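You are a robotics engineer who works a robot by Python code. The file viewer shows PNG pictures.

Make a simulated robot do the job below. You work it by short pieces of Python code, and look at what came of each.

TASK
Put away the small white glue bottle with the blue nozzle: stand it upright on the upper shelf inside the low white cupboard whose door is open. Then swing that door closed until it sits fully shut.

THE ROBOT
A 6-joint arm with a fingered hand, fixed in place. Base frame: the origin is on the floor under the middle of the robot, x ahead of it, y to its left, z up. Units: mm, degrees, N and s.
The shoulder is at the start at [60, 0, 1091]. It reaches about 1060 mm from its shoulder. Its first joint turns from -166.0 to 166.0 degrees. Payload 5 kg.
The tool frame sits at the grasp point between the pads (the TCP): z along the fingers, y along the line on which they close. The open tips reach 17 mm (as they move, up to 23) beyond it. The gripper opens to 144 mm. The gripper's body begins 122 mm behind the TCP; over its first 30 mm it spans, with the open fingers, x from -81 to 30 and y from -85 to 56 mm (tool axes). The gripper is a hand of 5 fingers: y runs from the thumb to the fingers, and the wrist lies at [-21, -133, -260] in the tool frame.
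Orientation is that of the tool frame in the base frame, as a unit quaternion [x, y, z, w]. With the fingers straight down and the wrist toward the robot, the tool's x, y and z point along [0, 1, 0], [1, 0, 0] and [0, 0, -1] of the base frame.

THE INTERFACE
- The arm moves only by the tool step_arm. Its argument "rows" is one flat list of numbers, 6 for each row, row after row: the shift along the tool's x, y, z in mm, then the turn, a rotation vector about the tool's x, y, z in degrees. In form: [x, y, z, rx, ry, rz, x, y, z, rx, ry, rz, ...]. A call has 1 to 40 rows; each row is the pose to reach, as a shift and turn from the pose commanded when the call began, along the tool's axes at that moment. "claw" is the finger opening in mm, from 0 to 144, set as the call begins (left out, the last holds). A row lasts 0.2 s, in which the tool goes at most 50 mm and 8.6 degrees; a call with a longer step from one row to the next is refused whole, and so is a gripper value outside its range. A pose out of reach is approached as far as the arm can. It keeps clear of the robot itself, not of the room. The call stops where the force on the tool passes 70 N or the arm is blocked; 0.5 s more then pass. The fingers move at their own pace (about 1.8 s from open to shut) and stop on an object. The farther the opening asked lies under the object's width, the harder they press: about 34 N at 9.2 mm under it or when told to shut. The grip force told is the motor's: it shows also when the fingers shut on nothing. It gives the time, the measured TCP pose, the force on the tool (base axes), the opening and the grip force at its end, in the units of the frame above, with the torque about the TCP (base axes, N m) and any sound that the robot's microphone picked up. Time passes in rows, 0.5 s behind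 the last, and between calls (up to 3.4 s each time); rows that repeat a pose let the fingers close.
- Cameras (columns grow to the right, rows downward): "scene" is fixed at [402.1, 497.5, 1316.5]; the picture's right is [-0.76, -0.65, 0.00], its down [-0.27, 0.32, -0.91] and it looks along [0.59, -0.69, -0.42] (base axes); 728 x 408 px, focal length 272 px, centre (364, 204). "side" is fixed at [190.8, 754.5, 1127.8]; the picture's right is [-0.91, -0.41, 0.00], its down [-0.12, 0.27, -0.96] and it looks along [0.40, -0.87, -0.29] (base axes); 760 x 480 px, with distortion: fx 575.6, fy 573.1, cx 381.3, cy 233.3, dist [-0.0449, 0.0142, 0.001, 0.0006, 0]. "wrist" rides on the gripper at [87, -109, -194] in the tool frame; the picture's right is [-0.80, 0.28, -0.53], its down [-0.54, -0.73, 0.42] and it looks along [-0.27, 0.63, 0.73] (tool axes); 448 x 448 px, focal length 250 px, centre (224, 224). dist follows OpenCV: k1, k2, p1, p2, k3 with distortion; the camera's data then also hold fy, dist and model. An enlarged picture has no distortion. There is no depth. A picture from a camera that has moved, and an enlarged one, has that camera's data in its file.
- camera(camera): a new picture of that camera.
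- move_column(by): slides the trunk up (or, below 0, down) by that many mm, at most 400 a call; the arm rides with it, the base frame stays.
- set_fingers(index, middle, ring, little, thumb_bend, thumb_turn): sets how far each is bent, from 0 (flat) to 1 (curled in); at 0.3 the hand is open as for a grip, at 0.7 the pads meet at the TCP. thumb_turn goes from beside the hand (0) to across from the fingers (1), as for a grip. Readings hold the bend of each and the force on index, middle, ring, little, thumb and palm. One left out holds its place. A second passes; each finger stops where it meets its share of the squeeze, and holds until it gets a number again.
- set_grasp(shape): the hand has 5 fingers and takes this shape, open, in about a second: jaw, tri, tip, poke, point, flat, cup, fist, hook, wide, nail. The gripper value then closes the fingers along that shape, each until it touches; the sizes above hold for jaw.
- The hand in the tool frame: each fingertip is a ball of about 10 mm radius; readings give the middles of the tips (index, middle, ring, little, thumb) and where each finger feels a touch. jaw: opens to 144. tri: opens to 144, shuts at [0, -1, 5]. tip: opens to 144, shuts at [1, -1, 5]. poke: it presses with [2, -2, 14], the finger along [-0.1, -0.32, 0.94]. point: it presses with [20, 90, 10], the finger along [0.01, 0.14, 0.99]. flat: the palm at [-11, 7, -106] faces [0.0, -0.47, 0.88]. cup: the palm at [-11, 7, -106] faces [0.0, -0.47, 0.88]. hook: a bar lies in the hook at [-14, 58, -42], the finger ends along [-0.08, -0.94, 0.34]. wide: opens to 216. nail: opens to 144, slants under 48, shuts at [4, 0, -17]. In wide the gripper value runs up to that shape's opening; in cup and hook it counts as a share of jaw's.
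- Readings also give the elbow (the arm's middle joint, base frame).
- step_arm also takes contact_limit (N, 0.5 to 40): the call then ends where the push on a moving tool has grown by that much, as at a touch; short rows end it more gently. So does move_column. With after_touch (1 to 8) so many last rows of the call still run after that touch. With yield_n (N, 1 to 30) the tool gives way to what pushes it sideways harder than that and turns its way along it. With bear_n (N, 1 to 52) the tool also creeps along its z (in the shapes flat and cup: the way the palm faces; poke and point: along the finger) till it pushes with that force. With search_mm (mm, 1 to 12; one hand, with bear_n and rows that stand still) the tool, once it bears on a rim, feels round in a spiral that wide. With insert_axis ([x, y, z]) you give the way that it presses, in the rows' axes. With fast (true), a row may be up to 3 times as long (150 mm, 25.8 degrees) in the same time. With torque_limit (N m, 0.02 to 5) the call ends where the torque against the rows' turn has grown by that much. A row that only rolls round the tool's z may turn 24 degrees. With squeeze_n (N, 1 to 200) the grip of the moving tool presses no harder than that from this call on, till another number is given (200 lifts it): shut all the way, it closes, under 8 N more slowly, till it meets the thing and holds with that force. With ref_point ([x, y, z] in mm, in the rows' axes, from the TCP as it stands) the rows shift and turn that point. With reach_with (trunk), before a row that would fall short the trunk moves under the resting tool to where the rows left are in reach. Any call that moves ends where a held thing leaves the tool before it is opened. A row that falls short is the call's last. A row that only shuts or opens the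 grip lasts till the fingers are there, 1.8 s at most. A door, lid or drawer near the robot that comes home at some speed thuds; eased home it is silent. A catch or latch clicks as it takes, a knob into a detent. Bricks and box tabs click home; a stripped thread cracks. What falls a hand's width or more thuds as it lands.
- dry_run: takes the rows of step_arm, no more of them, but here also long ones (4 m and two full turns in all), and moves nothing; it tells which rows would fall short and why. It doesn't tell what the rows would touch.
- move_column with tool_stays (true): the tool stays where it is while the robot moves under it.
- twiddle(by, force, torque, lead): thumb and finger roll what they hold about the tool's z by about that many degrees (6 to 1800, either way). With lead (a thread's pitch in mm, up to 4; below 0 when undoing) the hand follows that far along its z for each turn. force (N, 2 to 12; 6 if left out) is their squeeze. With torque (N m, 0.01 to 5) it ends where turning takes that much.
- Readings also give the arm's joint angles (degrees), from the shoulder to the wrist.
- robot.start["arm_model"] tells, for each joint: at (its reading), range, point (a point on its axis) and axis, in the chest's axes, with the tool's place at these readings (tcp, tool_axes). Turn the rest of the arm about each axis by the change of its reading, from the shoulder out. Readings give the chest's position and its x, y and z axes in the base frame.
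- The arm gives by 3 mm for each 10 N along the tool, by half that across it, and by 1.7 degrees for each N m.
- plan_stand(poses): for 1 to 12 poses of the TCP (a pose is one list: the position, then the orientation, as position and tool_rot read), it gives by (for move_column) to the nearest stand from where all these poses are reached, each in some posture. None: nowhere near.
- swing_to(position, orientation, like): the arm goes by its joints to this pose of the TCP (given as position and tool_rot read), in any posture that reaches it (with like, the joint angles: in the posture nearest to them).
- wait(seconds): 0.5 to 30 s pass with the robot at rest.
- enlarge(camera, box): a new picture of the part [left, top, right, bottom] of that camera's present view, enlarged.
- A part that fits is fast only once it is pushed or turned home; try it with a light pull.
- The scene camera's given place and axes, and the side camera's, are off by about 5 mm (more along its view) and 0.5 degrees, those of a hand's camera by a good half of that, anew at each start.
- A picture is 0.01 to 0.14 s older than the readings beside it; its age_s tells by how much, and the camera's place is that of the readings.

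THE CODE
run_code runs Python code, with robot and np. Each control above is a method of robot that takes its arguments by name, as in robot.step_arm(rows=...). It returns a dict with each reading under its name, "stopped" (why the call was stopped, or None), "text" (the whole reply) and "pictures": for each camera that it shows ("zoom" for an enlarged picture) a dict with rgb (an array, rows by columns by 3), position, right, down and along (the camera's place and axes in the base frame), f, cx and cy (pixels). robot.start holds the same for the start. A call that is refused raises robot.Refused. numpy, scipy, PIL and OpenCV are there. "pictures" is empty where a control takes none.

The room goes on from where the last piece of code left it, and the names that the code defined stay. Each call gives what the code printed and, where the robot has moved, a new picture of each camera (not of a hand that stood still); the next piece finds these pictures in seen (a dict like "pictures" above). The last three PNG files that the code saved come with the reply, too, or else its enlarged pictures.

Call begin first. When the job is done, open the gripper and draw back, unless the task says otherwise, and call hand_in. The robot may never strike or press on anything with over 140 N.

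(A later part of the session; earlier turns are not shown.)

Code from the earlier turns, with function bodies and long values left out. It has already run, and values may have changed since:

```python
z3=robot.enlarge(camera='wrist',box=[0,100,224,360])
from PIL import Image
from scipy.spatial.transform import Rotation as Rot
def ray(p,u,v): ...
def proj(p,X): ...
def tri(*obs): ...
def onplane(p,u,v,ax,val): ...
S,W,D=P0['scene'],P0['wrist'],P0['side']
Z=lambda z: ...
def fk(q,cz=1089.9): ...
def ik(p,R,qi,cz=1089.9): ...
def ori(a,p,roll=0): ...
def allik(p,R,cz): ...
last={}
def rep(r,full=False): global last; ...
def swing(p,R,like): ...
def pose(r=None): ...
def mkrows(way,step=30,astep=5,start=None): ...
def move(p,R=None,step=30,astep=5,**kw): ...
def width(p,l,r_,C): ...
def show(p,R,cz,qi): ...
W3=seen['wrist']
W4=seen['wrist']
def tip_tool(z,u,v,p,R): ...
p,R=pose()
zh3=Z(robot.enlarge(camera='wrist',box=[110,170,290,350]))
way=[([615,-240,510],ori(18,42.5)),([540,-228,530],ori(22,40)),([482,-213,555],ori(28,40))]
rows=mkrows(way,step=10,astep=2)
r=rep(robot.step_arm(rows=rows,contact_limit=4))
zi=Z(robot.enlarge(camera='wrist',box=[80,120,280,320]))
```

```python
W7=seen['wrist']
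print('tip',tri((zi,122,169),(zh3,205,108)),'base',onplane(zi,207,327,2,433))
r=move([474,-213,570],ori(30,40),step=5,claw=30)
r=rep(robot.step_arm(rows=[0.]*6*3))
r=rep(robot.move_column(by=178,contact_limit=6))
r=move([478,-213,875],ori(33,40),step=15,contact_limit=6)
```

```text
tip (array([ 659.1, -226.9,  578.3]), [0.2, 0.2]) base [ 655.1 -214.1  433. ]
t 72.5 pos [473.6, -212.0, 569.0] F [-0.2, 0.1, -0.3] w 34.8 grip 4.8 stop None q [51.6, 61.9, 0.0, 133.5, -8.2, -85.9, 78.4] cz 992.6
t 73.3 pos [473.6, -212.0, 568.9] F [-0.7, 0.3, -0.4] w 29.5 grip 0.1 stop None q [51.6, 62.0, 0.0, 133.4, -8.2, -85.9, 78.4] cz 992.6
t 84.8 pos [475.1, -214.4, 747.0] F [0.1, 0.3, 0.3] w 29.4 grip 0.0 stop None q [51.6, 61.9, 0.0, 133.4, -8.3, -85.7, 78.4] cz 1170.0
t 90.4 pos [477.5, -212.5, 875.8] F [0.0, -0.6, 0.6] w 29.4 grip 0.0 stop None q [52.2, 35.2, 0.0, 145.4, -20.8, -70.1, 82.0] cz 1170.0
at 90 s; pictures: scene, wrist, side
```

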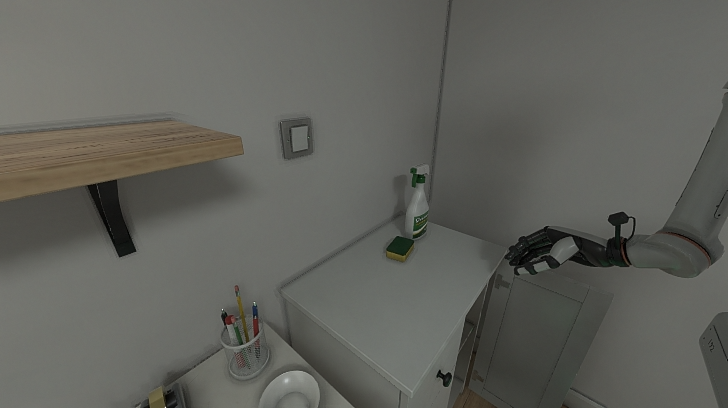

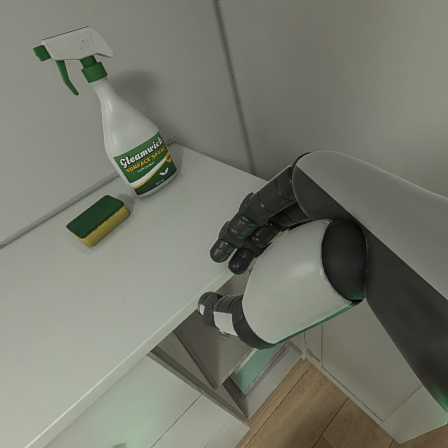

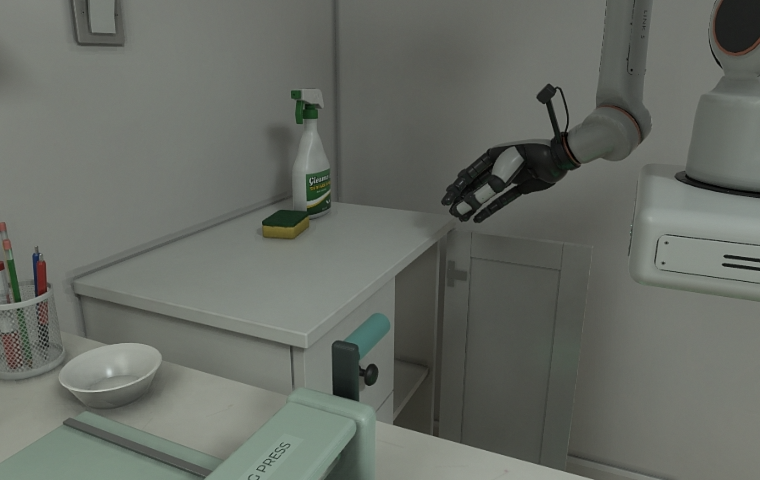

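```python
def ori2(b,t):
    b,t=np.radians([b,t]);y=np.array([np.cos(b)*np.cos(t),np.sin(b)*np.cos(t),np.sin(t)]);z=np.array([np.cos(b)*np.sin(t),np.sin(b)*np.sin(t),-np.cos(t)])
    return np.c_[np.cross(y,z),y,z]
TIP=np.array([20,89,0.])
Hh=np.array([542,-396.])
def doorpose(phi,r=225,z=752,off=10):
    f=np.radians(phi);c=Hh+r*np.array([-np.cos(f),np.sin(f)])+off*np.array([-np.sin(f),-np.cos(f)])
    R=ori2(np.interp(phi,[0,45,90],[14,22,8]),np.interp(phi,[0,45,90],[0,10,25]))
    return np.r_[c,z]-R@TIP,R
cz=1170
HB=np.array([[x,y,z] for x in(-82,39) for y in(-74,58) for z in(-184,-17)]+[[20,99,10],[105,-120,-205]],float)
p,R=doorpose(-8)
for q in allik(p,R,cz):
    print('branch',q)
    for phi in (-8,15,30,45,60,75,90):
        q=show(*doorpose(phi),cz,q)
print('side wall from wall-corner edge',tri((W4,217,90),(D,337,130)),)
for nm,pp,uv in [('W',W,(190,238)),('W4',W4,(217,90)),('W3',W3,(232,100)),('D',D,(337,130)),('S',S,(441,100))]:
    print(nm,onplane(pp,*uv,0,970))
```

```text
branch [  84.    52.5    0.    99.2   37.7   56.6 -156.1]
[ 239.1 -478.2  752. ] 1170 q [  84.    52.5    0.    99.2   37.7   56.6 -156.1] e 0.0 elb [  90.9 -302.9 1354.7] wr [ 114.8 -531.1 1012.3] H [  97.2 -575.6  742. ] [ 330.3 -405.3  957. ]
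[ 242.7 -392.1  746.8] 1170 q [  84.    48.5    0.   113.2   46.4   54.5 -169.2] e 0.0 elb [  89.4 -289.1 1375.8] wr [ 106.7 -455.   998.9] H [  86.4 -494.9  742.6] [ 332.2 -329.3  944.5]
[ 265.4 -340.3  741.7] 1170 q [  80.7   48.2    0.   117.3   48.9   55.3 -172. ] e 13.9 elb [ 105.9 -285.8 1377.3] wr [ 128.7 -425.5  990.2] H [  95.7 -449.1  743.2] [ 352.6 -285.1  931.4]
[ 302.1 -295.3  736.5] 1170 q [  74.8   48.8    0.   118.7   51.7   56.4 -172. ] e 30.3 elb [ 135.7 -281.6 1374.1] wr [ 169.  -404.5  982.1] H [ 120.1 -410.6  740.4] [ 386.6 -238.9  927.8]
[ 344.7 -250.8  729. ] 1170 q [  68.8   49.8    0.   120.8   61.6   57.  -172. ] e 55.0 elb [ 165.8 -275.6 1368.8] wr [ 203.9 -374.3  970.5] H [ 152.2 -364.6  726.2] [ 432.5 -198.2  921.7]
[ 396.9 -219.1  721.6] 1170 q [  61.7   51.8    0.   120.3   72.4   58.4 -172. ] e 75.9 elb [ 202.6 -266.1 1358.2] wr [ 247.5 -349.9  957.2] H [ 195.4 -328.2  712.2] [ 486.6 -156.8  914.3]
[ 454.9 -202.   714.4] 1170 q [  54.6   54.9    0.   117.3   83.2   60.2 -172. ] e 91.1 elb [ 240.  -254.3 1341.7] wr [ 294.6 -331.4  940.5] H [ 246.8 -303.4  698.5] [ 545.2 -125.2  905.7]
branch [  84.    52.5    0.    99.2 -112.2  -56.6   54. ]
[ 239.1 -478.2  752. ] 1170 q [  84.    52.5    0.    99.2 -112.2  -56.6   54. ] e 0.0 elb [  90.9 -302.9 1354.7] wr [ 114.8 -531.  1012.3] H [  97.2 -575.6  742. ] [ 330.3 -405.3  957. ]
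[ 242.7 -392.1  746.8] 1170 q [  84.    48.4    0.   113.2 -104.7  -54.5   39.7] e 0.0 elb [  89.4 -289.1 1375.9] wr [ 106.7 -454.9  998.9] H [  86.4 -494.9  742.6] [ 332.2 -329.3  944.5]
[ 265.4 -340.3  741.7] 1170 q [ 81.8  48.3   0.  119.1 -98.4 -55.3  31.7] e 0.0 elb [ 100.6 -287.3 1376.4] wr [ 118.9 -414.2  984.7] H [  95.7 -449.1  743.2] [ 352.6 -285.1  931.4]
[ 302.1 -295.3  736.5] 1170 q [ 77.1  49.5   0.  122.4 -91.1 -57.   25.8] e 0.0 elb [ 124.8 -287.  1370.4] wr [ 146.3 -381.2  969.7] H [ 120.1 -410.6  740.4] [ 386.6 -238.9  927.8]
[ 344.7 -250.8  729. ] 1170 q [ 72.4  52.3   0.  127.4 -73.6 -60.8  16.9] e 0.0 elb [ 151.2 -289.5 1355.9] wr [ 163.8 -329.6  945.9] H [ 152.2 -364.6  726.2] [ 432.5 -198.2  921.7]
[ 396.9 -219.1  721.6] 1170 q [ 65.   56.6   0.  129.  -55.5 -68.5  12.5] e 0.0 elb [ 192.8 -287.2 1332.7] wr [ 192.4 -286.9  920.6] H [ 195.4 -328.2  712.2] [ 486.6 -156.8  914.3]
[ 454.9 -202.   714.4] 1170 q [ 56.3  61.4   0.  127.3 -38.5 -78.   13.6] e 0.0 elb [ 242.  -273.9 1305.5] wr [ 229.2 -255.2  894. ] H [ 246.8 -303.4  698.5] [ 545.2 -125.2  905.7]
side wall from wall-corner edge (array([ 830.8, -488.2,  865. ]), [106.2, 106.2])
W [ 970.  -642.5   68.2]
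W4 [ 970.  -632.1  705.4]
W3 [ 970.  -637.6  828.9]
D [ 970.  -657.5  938.7]
S [ 970.  -670.5 1233.7]
at 90 s; pictures: none, as the robot has not moved
```

```python
ph,Rh=doorpose(-8);ph=ph+[0,0,140]
way=[([470,-300,910],ori(42,48)),(ph,Rh)]
rows=mkrows(way,step=20,astep=4)
p0,R0_=pose();q=last['joint angles']
for rw in np.array(rows).reshape(-1,6)[::3]:
    q=show(p0+R0_@rw[:3],R0_@Rot.from_rotvec(rw[3:],degrees=True).as_matrix(),cz,q)
print(len(rows)//6,robot.dry_run(rows=rows)['text'])
```

```text
[ 476.  -230.   882.6] 1170 q [ 54.6  33.    0.  143.2 -28.  -65.   82.7] e 0.0 elb [ 189.7 -183.9 1445.7] wr [ 228.  -238.3 1038.9] H [ 275.7 -386.6  832.3] [ 549.3 -161.5 1096.7]
[ 471.5 -282.5  903.2] 1170 q [ 59.9  28.9   0.  135.5 -49.1 -54.1  89.1] e 0.0 elb [ 162.  -177.4 1461.2] wr [ 236.3 -305.9 1076.7] H [ 281.3 -446.8  858.7] [ 551.7 -215.2 1123.7]
[ 445.7 -318.8  908.1] 1170 q [ 65.3  28.7   0.  129.5 -66.  -52.8  91.9] e 0.0 elb [ 144.5 -185.7 1461.7] wr [ 223.2 -357.1 1095.2] H [ 269.6 -487.6  868.4] [ 534.  -253.4 1129.7]
[ 409.2 -346.9  905.3] 1170 q [ 70.4  29.7   0.  124.6 -78.9 -55.   90.6] e 0.0 elb [ 129.5 -197.2 1458.1] wr [ 200.9 -397.9 1105.3] H [ 251.2 -513.3  871.4] [ 504.6 -285.6 1124.8]
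[ 372.8 -375.   902.4] 1170 q [ 74.3  30.9   0.  119.6 -89.6 -57.8  88.3] e 0.0 elb [ 117.2 -207.2 1453.8] wr [ 180.9 -434.6 1116. ] H [ 235.6 -531.5  876.6] [ 472.5 -311.8 1119.4]
[ 336.3 -403.1  899.6] 1170 q [ 77.5  32.1   0.  114.8 -98.5 -60.7  84.8] e 0.0 elb [ 106.9 -216.  1449.1] wr [ 162.4 -467.  1126.9] H [ 205.3 -542.6  883.8] [ 437.6 -336.  1113.5]
[ 299.8 -431.3  896.7] 1170 q [  80.2   33.4    0.   110.3 -106.   -63.3   80. ] e 0.0 elb [  97.8 -223.8 1444.4] wr [ 144.6 -494.8 1137.3] H [ 165.2 -547.3  892.5] [ 399.7 -361.1 1107.4]
[ 263.4 -459.4  893.9] 1170 q [  82.5   34.5    0.   106.3 -112.5  -65.5   73.8] e 0.0 elb [  89.3 -230.6 1439.8] wr [ 126.9 -518.  1146.8] H [ 124.5 -564.3  889.1] [ 359.  -387.3 1101.2]
24 every row is in reach
fingertips at the last pose, as now bent (base frame): [[262.0, -465.0, 886.0], [268.0, -487.0, 886.0], [275.0, -510.0, 892.0], [283.0, -531.0, 909.0], [215.0, -485.0, 888.0]]
at 90 s; pictures: scene, wrist, side
```

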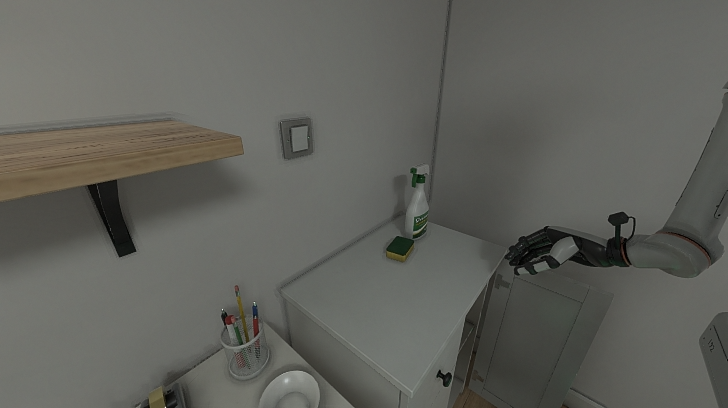

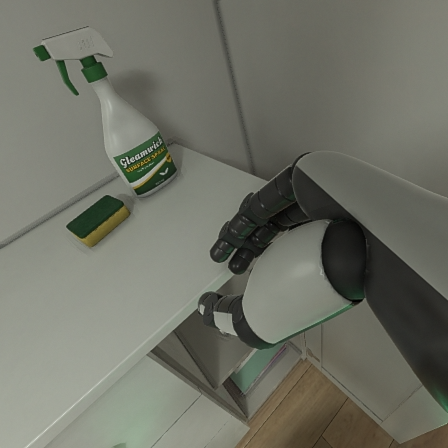

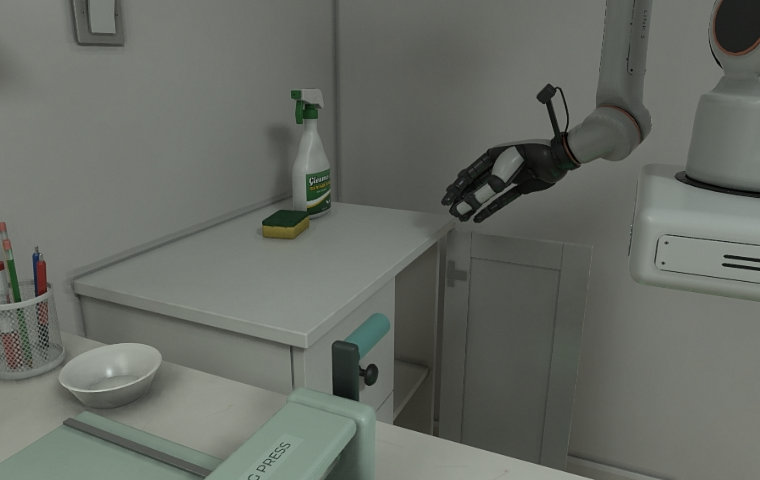

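```python
r=rep(robot.step_arm(rows=rows))
r=rep(robot.set_grasp(shape='point'),True)
```

```text
t 95.8 pos [238.5, -478.8, 892.7] F [0.7, -0.1, 0.5] w 29.3 grip 0.1 stop None q [84.0, 35.2, 0.0, 103.9, -116.5, -66.7, 69.0] cz 1170.1
t 97.4 pos [238.4, -478.8, 893.1] F [-0.4, 0.2, -0.2] w 0.2 grip 0.1 stop None q [84.0, 35.0, 0.0, 104.0, -116.6, -66.5, 69.0] cz 1170.1
time_s: 97.4
position: [238.4, -478.8, 893.1]
tool_rot: [0.614, 0.789, -0.001, 0.0]
contact_force: [-0.4, 0.2, -0.2]
wrist_torque: [-0.03, 0.01, 0.0]
gripper_width: 0.2
grip_force: 0.1
shape: point
bend: [0.27, 0.99, 0.97, 0.96, 0.98, 0.59]
finger forces: [0.0, 0.0, 0.1, 0.0, 0.1, 0.0]
fingertips: [[20.0, 92.0, -1.4], [-12.7, -10.4, -79.1], [-35.2, -14.8, -82.6], [-51.9, -14.7, -86.8], [26.9, 45.5, -37.7]]
joint angles: [84.0, 35.0, 0.0, 104.0, -116.6, -66.5, 69.0]
elbow: [85.3, -235.1, 1436.9]
trunk travel left (down, up): [-580.0, 10.0]
chest position: [-0.1, -2.0, 1170.1]
chest axes: [[1.0, 0.0, 0.0002], [0.0, 1.0, 0.0012], [-0.0002, -0.0012, 1.0]]
at 97 s; pictures: scene, wrist, side
```

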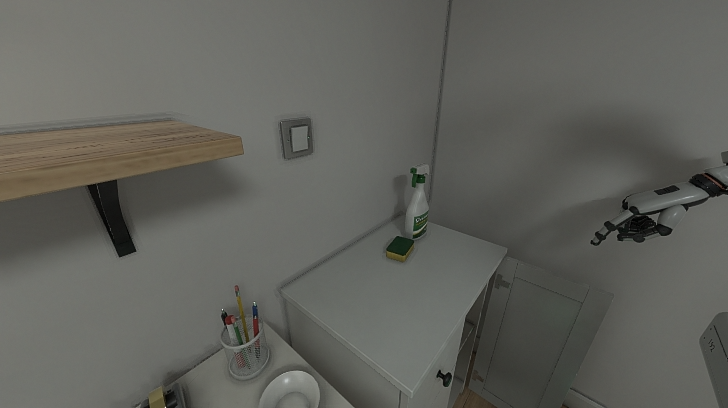

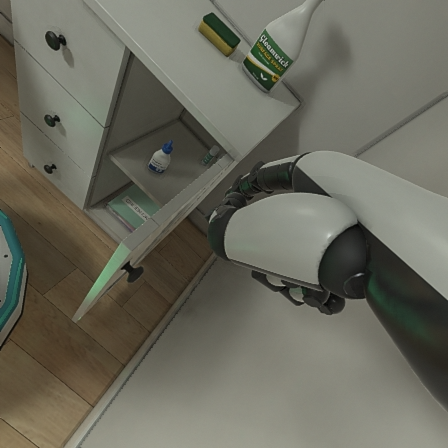

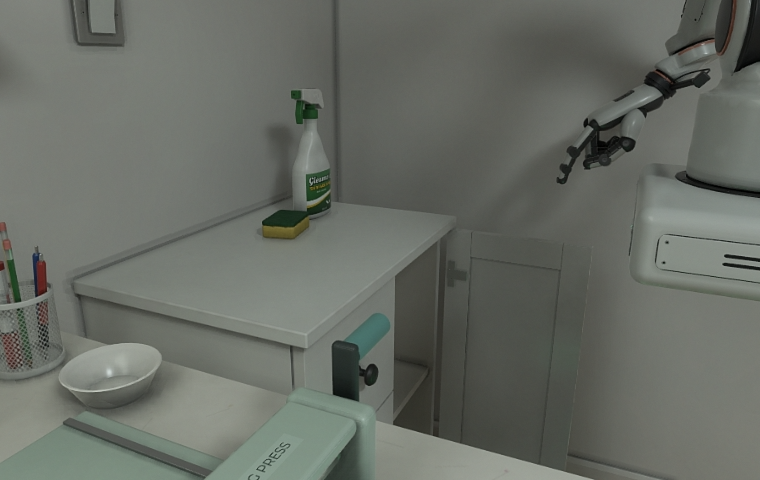

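```python
W8=seen['wrist']
zj=Z(robot.enlarge(camera='wrist',box=[60,130,260,330]))
for z in (0,100,200,300):
    X=onplane(W8,27,265,2,z);print(z,X,np.linalg.norm(X[:2]-Hh))
print('free top inner',tri((W8,122,242),(Z(z3),138,388),(D,592,247)))
print('free top outer',tri((W8,133,250),(Z(z3),156,393)),onplane(W8,133,250,2,776))
print('hinge top',onplane(W8,224,155,2,776),onplane(W8,232,162,2,776))
print('knob',tri((W8,135,274),(Z(z3),175,390)))
print('top corner',tri((W8,235,157),(W4,296,100),(D,456,216)))
print('drawer top edge',onplane(W8,127,45,2,776),onplane(W8,82,0,2,776))
```

```text
0 [ 297.1 -126.6    0. ] 364.0825204540996
100 [ 280.  -153.7  100. ] 356.84211423172917
200 [ 263.  -180.7  200. ] 352.36112776915905
300 [ 246.  -207.8  300. ] 350.74533684763276
free top inner (array([ 251.9, -380.1,  776.2]), [0.4, 4.8, 5.2])
free top outer (array([ 248.2, -396.8,  787.3]), [0.9, 0.9]) [ 253.7 -396.8  776. ]
hinge top [ 531.4 -377.3  776. ] [ 534.5 -398.4  776. ]
knob (array([ 276.9, -420.1,  662.1]), [0.1, 0.1])
top corner (array([ 531.7, -399.3,  800.9]), [8.1, 7.0, 8.7])
drawer top edge [551.3 -94.7 776. ] [546.6  15.  776. ]
at 97 s; pictures: 074_zoom.png
```

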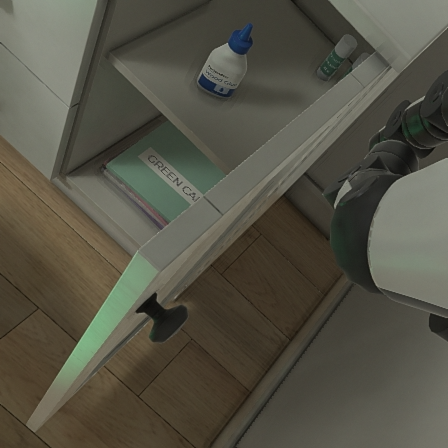

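```python
TIP=np.array([20,92,-1.4]);Hh=np.array([544,-397.])
p,R=doorpose(-7)
r=move(p,R,step=10,contact_limit=4)
def tipw():
    p,R=pose();return p+R@np.array(last['fingertips'][0])
print(tipw())
if r['stopped'] is None:
    rows=mkrows([doorpose(f) for f in np.arange(-5,26,2.)],step=10,astep=3)
    r=rep(robot.step_arm(rows=rows,contact_limit=8));print(tipw(),r['finger forces'],r.get('touch'))
```

```text
t 103.5 pos [237.8, -476.4, 749.2] F [0.3, 0.1, -0.4] w 136.4 grip 0.0 stop None q [84.1, 52.6, 0.0, 99.5, -112.2, -56.4, 53.4] cz 1170.1
[ 319.3 -436.3  749.5]
t 108.8 pos [255.2, -358.7, 741.8] F [0.0, 0.4, 0.3] w 136.4 grip 0.1 stop None q [82.9, 48.5, 0.0, 116.9, -101.0, -55.1, 34.7] cz 1170.0
[ 332.3 -311.2  751.1] [0.0, 0.1, 0.0, 0.0, 0.0, 0.0] None
at 109 s; pictures: scene, wrist, side
```

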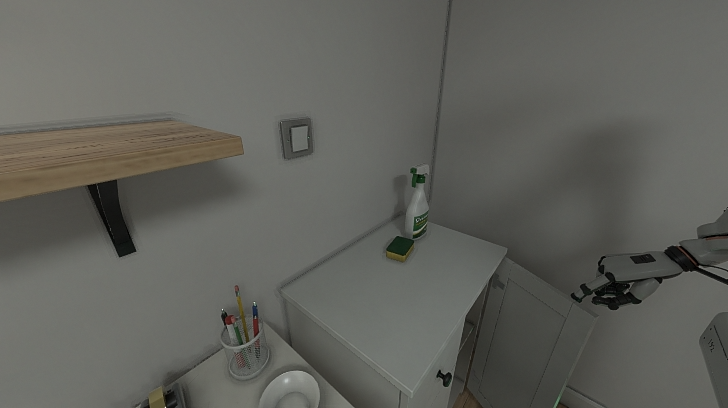

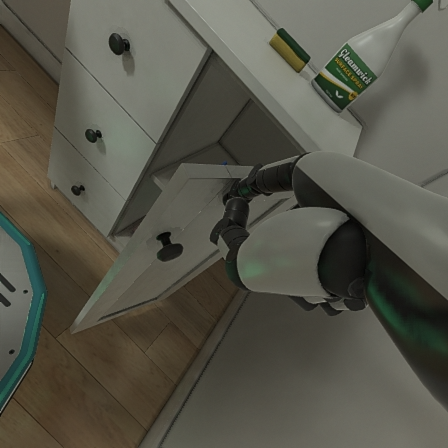

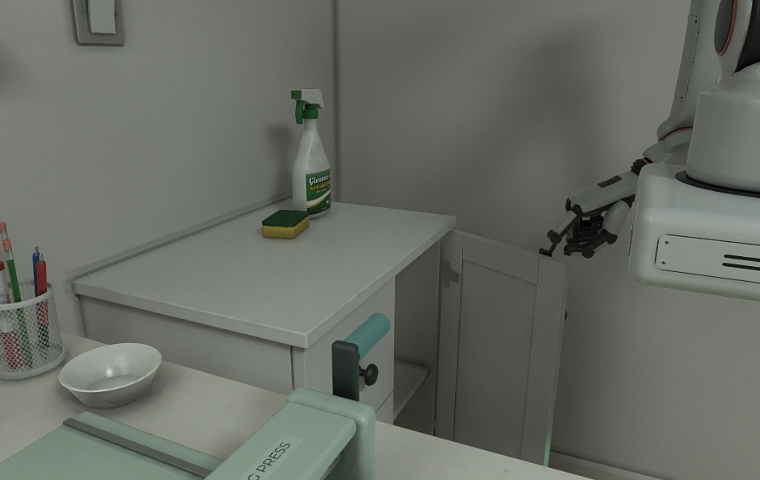

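```python
rows=mkrows([doorpose(f) for f in np.arange(27,78,2.)],step=12,astep=3)
r=rep(robot.step_arm(rows=rows,contact_limit=8));print(tipw(),r['finger forces'],r.get('touch'));print([l for l in r['text'].split('\n') if 'sound' in l or 'hear' in l])
```

```text
t 117.7 pos [404.6, -216.8, 718.2] F [-0.2, -0.1, -0.4] w 0.0 grip 0.0 stop None q [63.9, 57.6, 0.0, 128.8, -52.5, -69.7, 11.7] cz 1169.7
[ 482.4 -180.9  748.8] [0.3, 0.1, 0.0, 0.1, 0.1, 0.1] None
[]
at 118 s; pictures: scene, wrist, side
```

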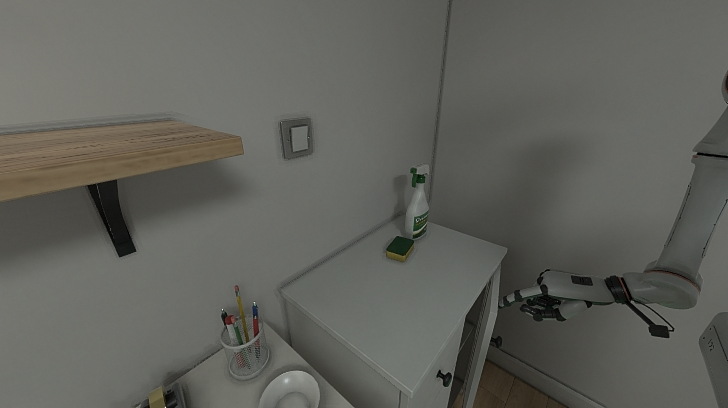

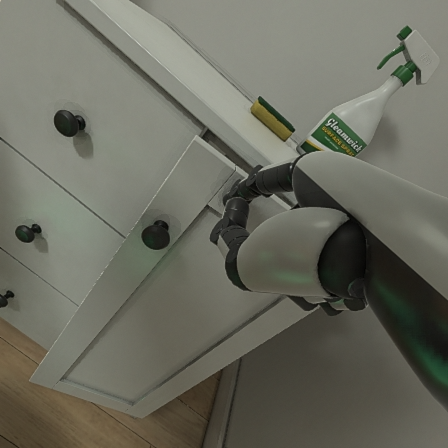

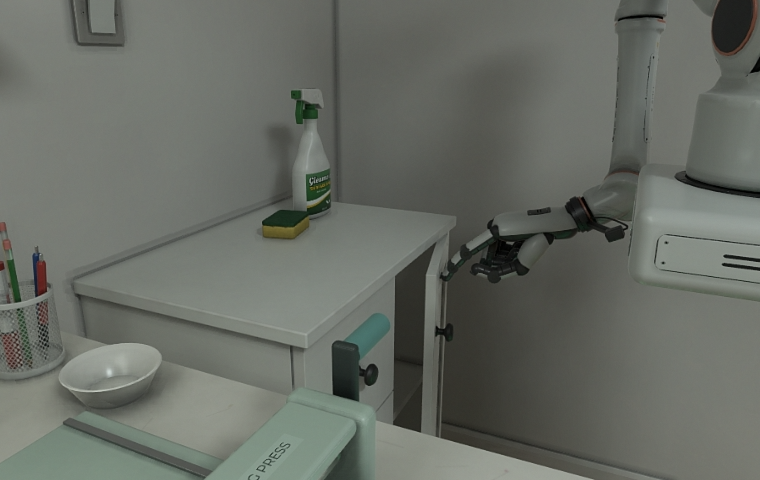

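```python
rows=mkrows([doorpose(f,z=746) for f in np.arange(78,94.1,0.5)],step=8,astep=3)
print(len(rows)//6)
r=rep(robot.step_arm(rows=rows,contact_limit=8),True);print(tipw())
```

```text
33
t 124.3 pos [459.3, -203.2, 704.8] F [-6.1, 0.1, -0.1] w 136.1 grip 0.0 stop stopped in row 30: the force on the tool changed by as much as was asked; the commanded pose now lies on the row's line, as far along as the tool got q [56.1, 63.1, 0.0, 125.5, -38.6, -78.2, 13.8] cz 1169.6
time_s: 124.3
position: [459.3, -203.2, 704.8]
tool_rot: [0.639, 0.738, 0.166, 0.141]
contact_force: [-6.1, 0.1, -0.1]
wrist_torque: [0.04, -0.22, 0.06]
gripper_width: 136.1
grip_force: 0.0
shape: point
bend: [0.29, 1.0, 1.0, 1.0, 0.99, 0.87]
finger forces: [6.0, 0.1, 0.0, 0.0, 0.1, 0.1]
fingertips: [[20.1, 87.2, 1.9], [-12.6, -10.2, -82.0], [-35.2, -14.6, -88.8], [-51.9, -13.6, -94.8], [25.1, 44.3, -38.6]]
touch: [[15.2, 95.7, 9.1], -, -, -, -]
joint angles: [56.1, 63.1, 0.0, 125.5, -38.6, -78.2, 13.8]
elbow: [245.3, -275.3, 1297.4]
joints allow a turn about the tool's z of: [170.0, -160.0]
trunk travel left (down, up): [-580.0, 10.0]
chest position: [-0.0, -1.4, 1169.6]
chest axes: [[1.0, 0.0, -0.0002], [0.0, 1.0, 0.0008], [0.0002, -0.0008, 1.0]]
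heard: click
stopped in row 30: the force on the tool changed by as much as was asked; the commanded pose now lies on the row's line, as far along as the tool got
[ 535.3 -172.   740.2]
at 124 s; pictures: scene, wrist, side
```

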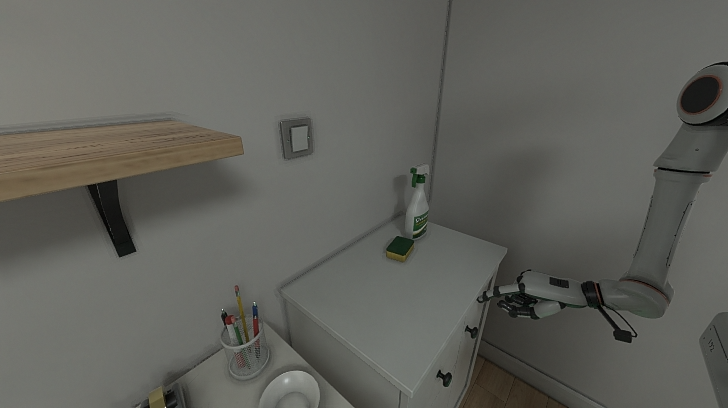

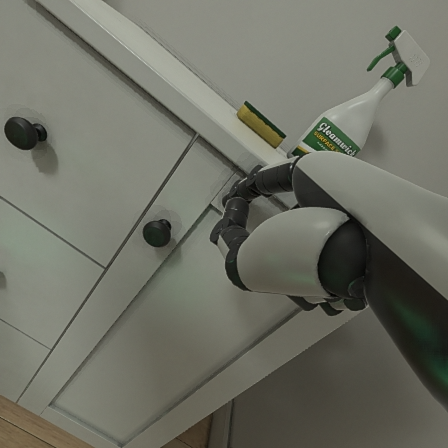

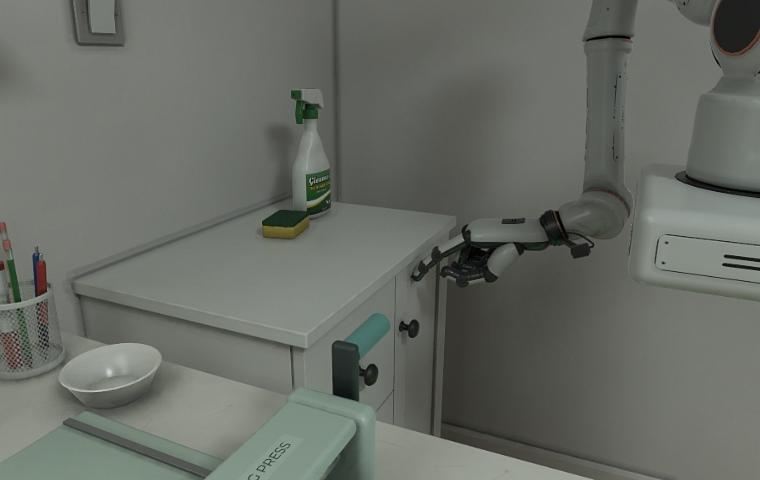

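```python
p,R=pose()
r=move(p+[-45,-35,5],R,step=8,contact_limit=12)
r=rep(robot.wait(seconds=2));print([l for l in r['text'].split('\n') if 'heard' in l])
zk=Z(robot.enlarge(camera='side',box=[330,230,490,440]))
zl=Z(robot.enlarge(camera='scene',box=[400,250,540,400]))
zm=Z(robot.enlarge(camera='wrist',box=[0,60,260,320]))
```

```text
t 127.0 pos [415.9, -238.7, 711.0] F [0.5, -0.9, 0.7] w 136.1 grip 0.0 stop None q [66.0, 61.9, 0.0, 125.0, -49.7, -75.6, 13.9] cz 1169.7
t 129.0 pos [416.1, -238.6, 711.0] F [0.9, -0.7, -1.1] w 136.1 grip 0.0 stop None q [65.9, 61.8, 0.0, 125.0, -49.7, -75.5, 13.9] cz 1169.7
[]
at 129 s; pictures: scene, wrist, side, 084_zoom.png, 085_zoom.png, 086_zoom.png
```

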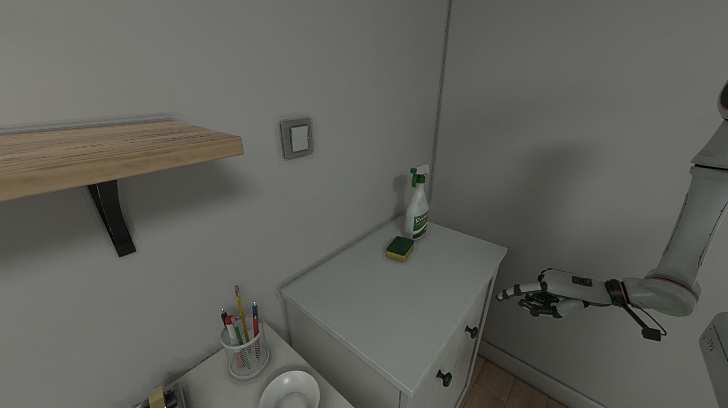

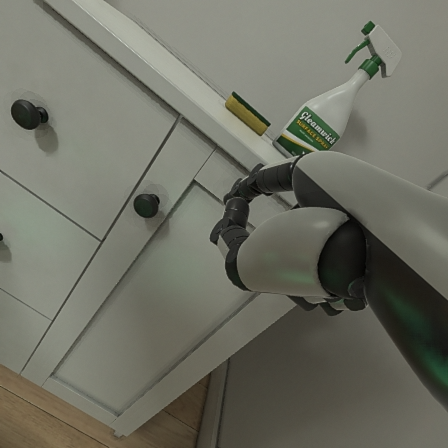

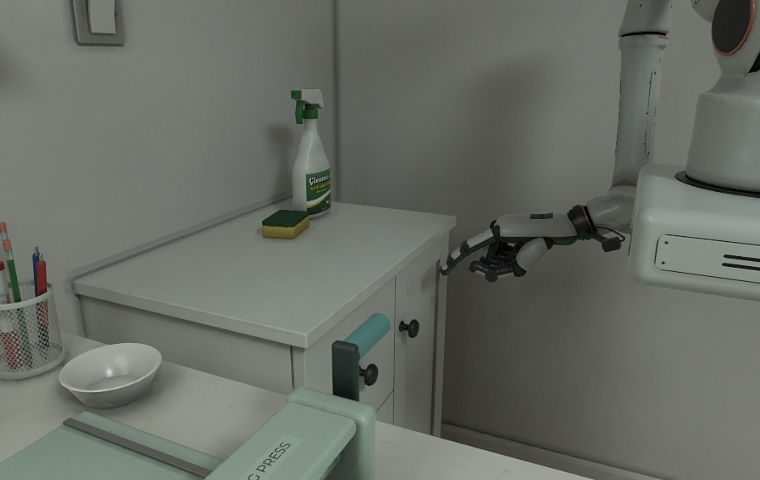

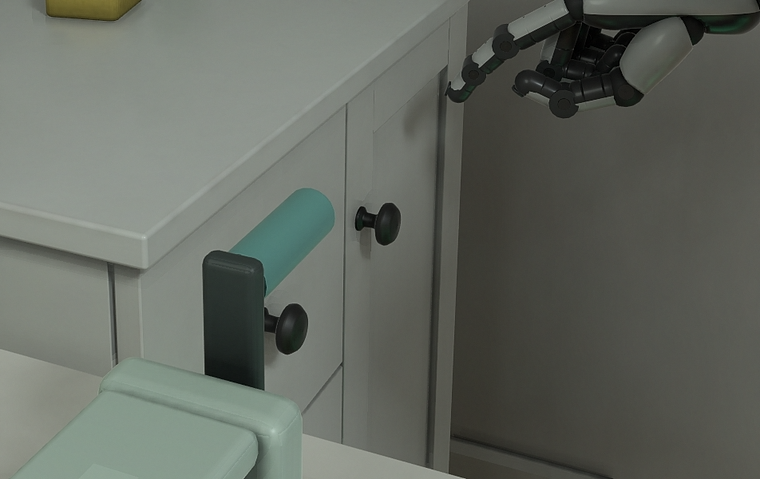

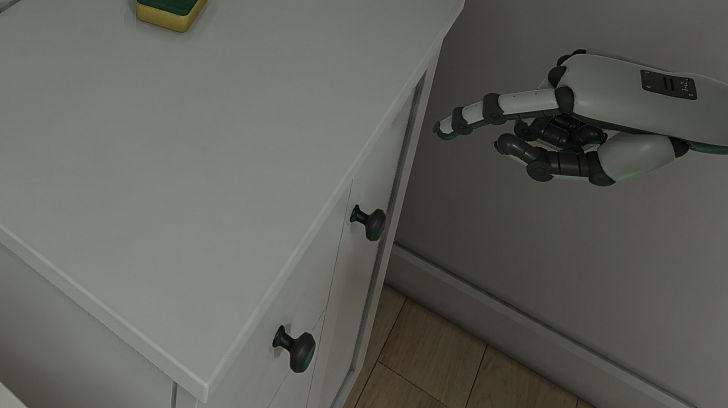

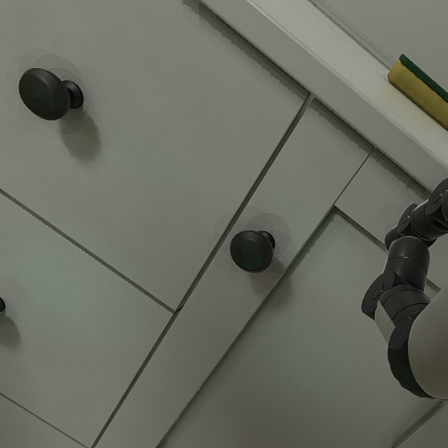

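```python
way=[([370,-320,780],ori2(8,18)),([310,-400,960],ori2(5,5))]
rows=mkrows(way,step=20,astep=3)
print(robot.dry_run(rows=rows)['text'])
r=rep(robot.step_arm(rows=rows))
r=rep(robot.set_grasp(shape='jaw'))
r=rep(robot.step_arm(rows=[0.]*6*3,claw=144))
d=robot.camera(camera='side')['pictures']['side']
Image.fromarray(np.vstack([D['rgb'],d['rgb']])).save('before_after.png')
```

```text
every row is in reach
fingertips at the last pose, as now bent (base frame): [[396.0, -372.0, 968.0], [294.0, -413.0, 1041.0], [291.0, -436.0, 1047.0], [292.0, -453.0, 1053.0], [348.0, -370.0, 1002.0]]
t 133.0 pos [308.9, -400.3, 960.0] F [-0.6, 0.0, -0.3] w 136.1 grip 0.0 stop None q [77.6, 18.1, 0.0, 121.4, -105.6, -60.3, 71.2] cz 1169.6
t 133.9 pos [309.2, -402.2, 959.7] F [0.4, 0.0, -0.8] w 136.2 grip 0.0 stop None q [77.5, 18.3, 0.0, 121.2, -105.7, -60.4, 71.4] cz 1169.7
t 134.7 pos [309.0, -402.0, 959.7] F [-0.9, -0.4, 0.8] w 137.3 grip 0.1 stop None q [77.6, 18.2, 0.0, 121.3, -105.6, -60.3, 71.3] cz 1169.7
at 135 s; pictures: scene, wrist, side, before_after.png
```

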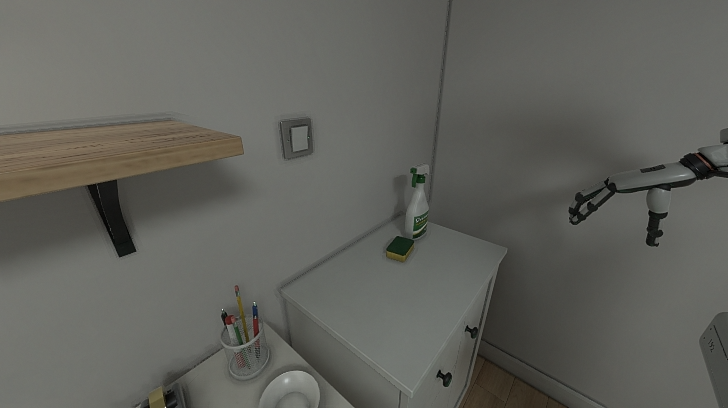

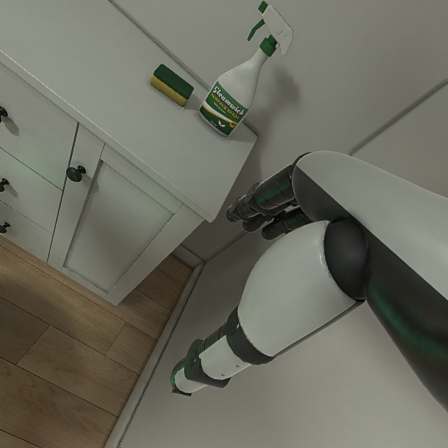

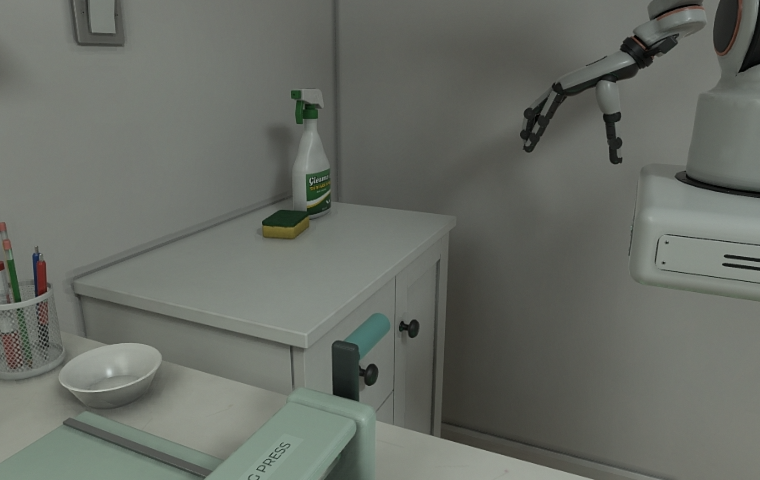

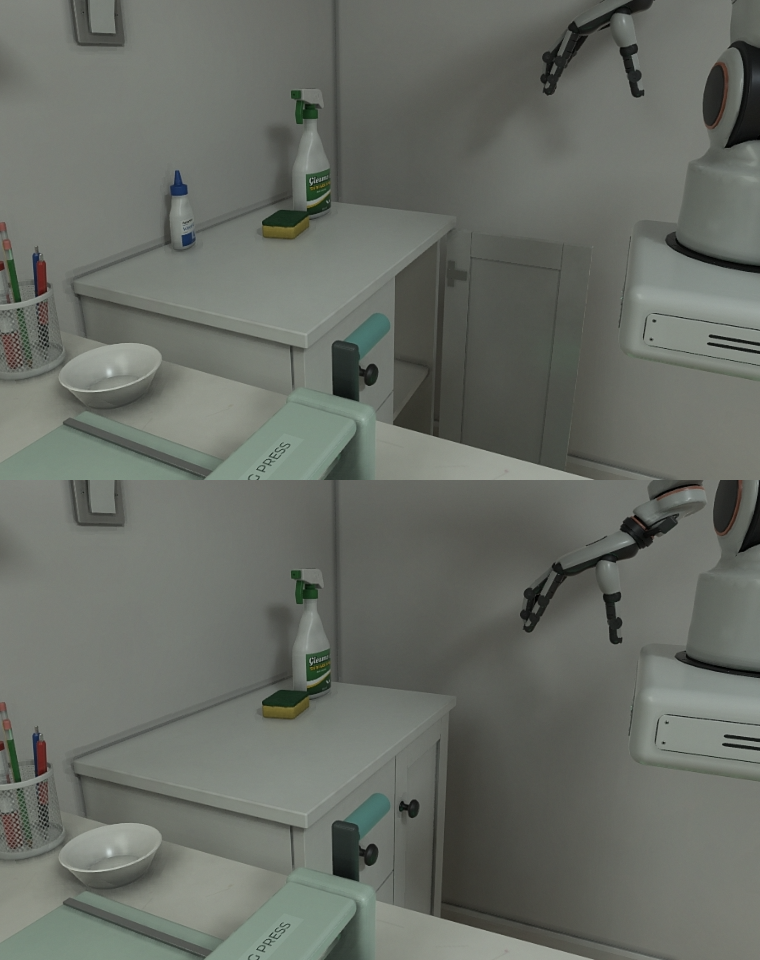

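Request:
hand_in()

```text
Handed in.
```

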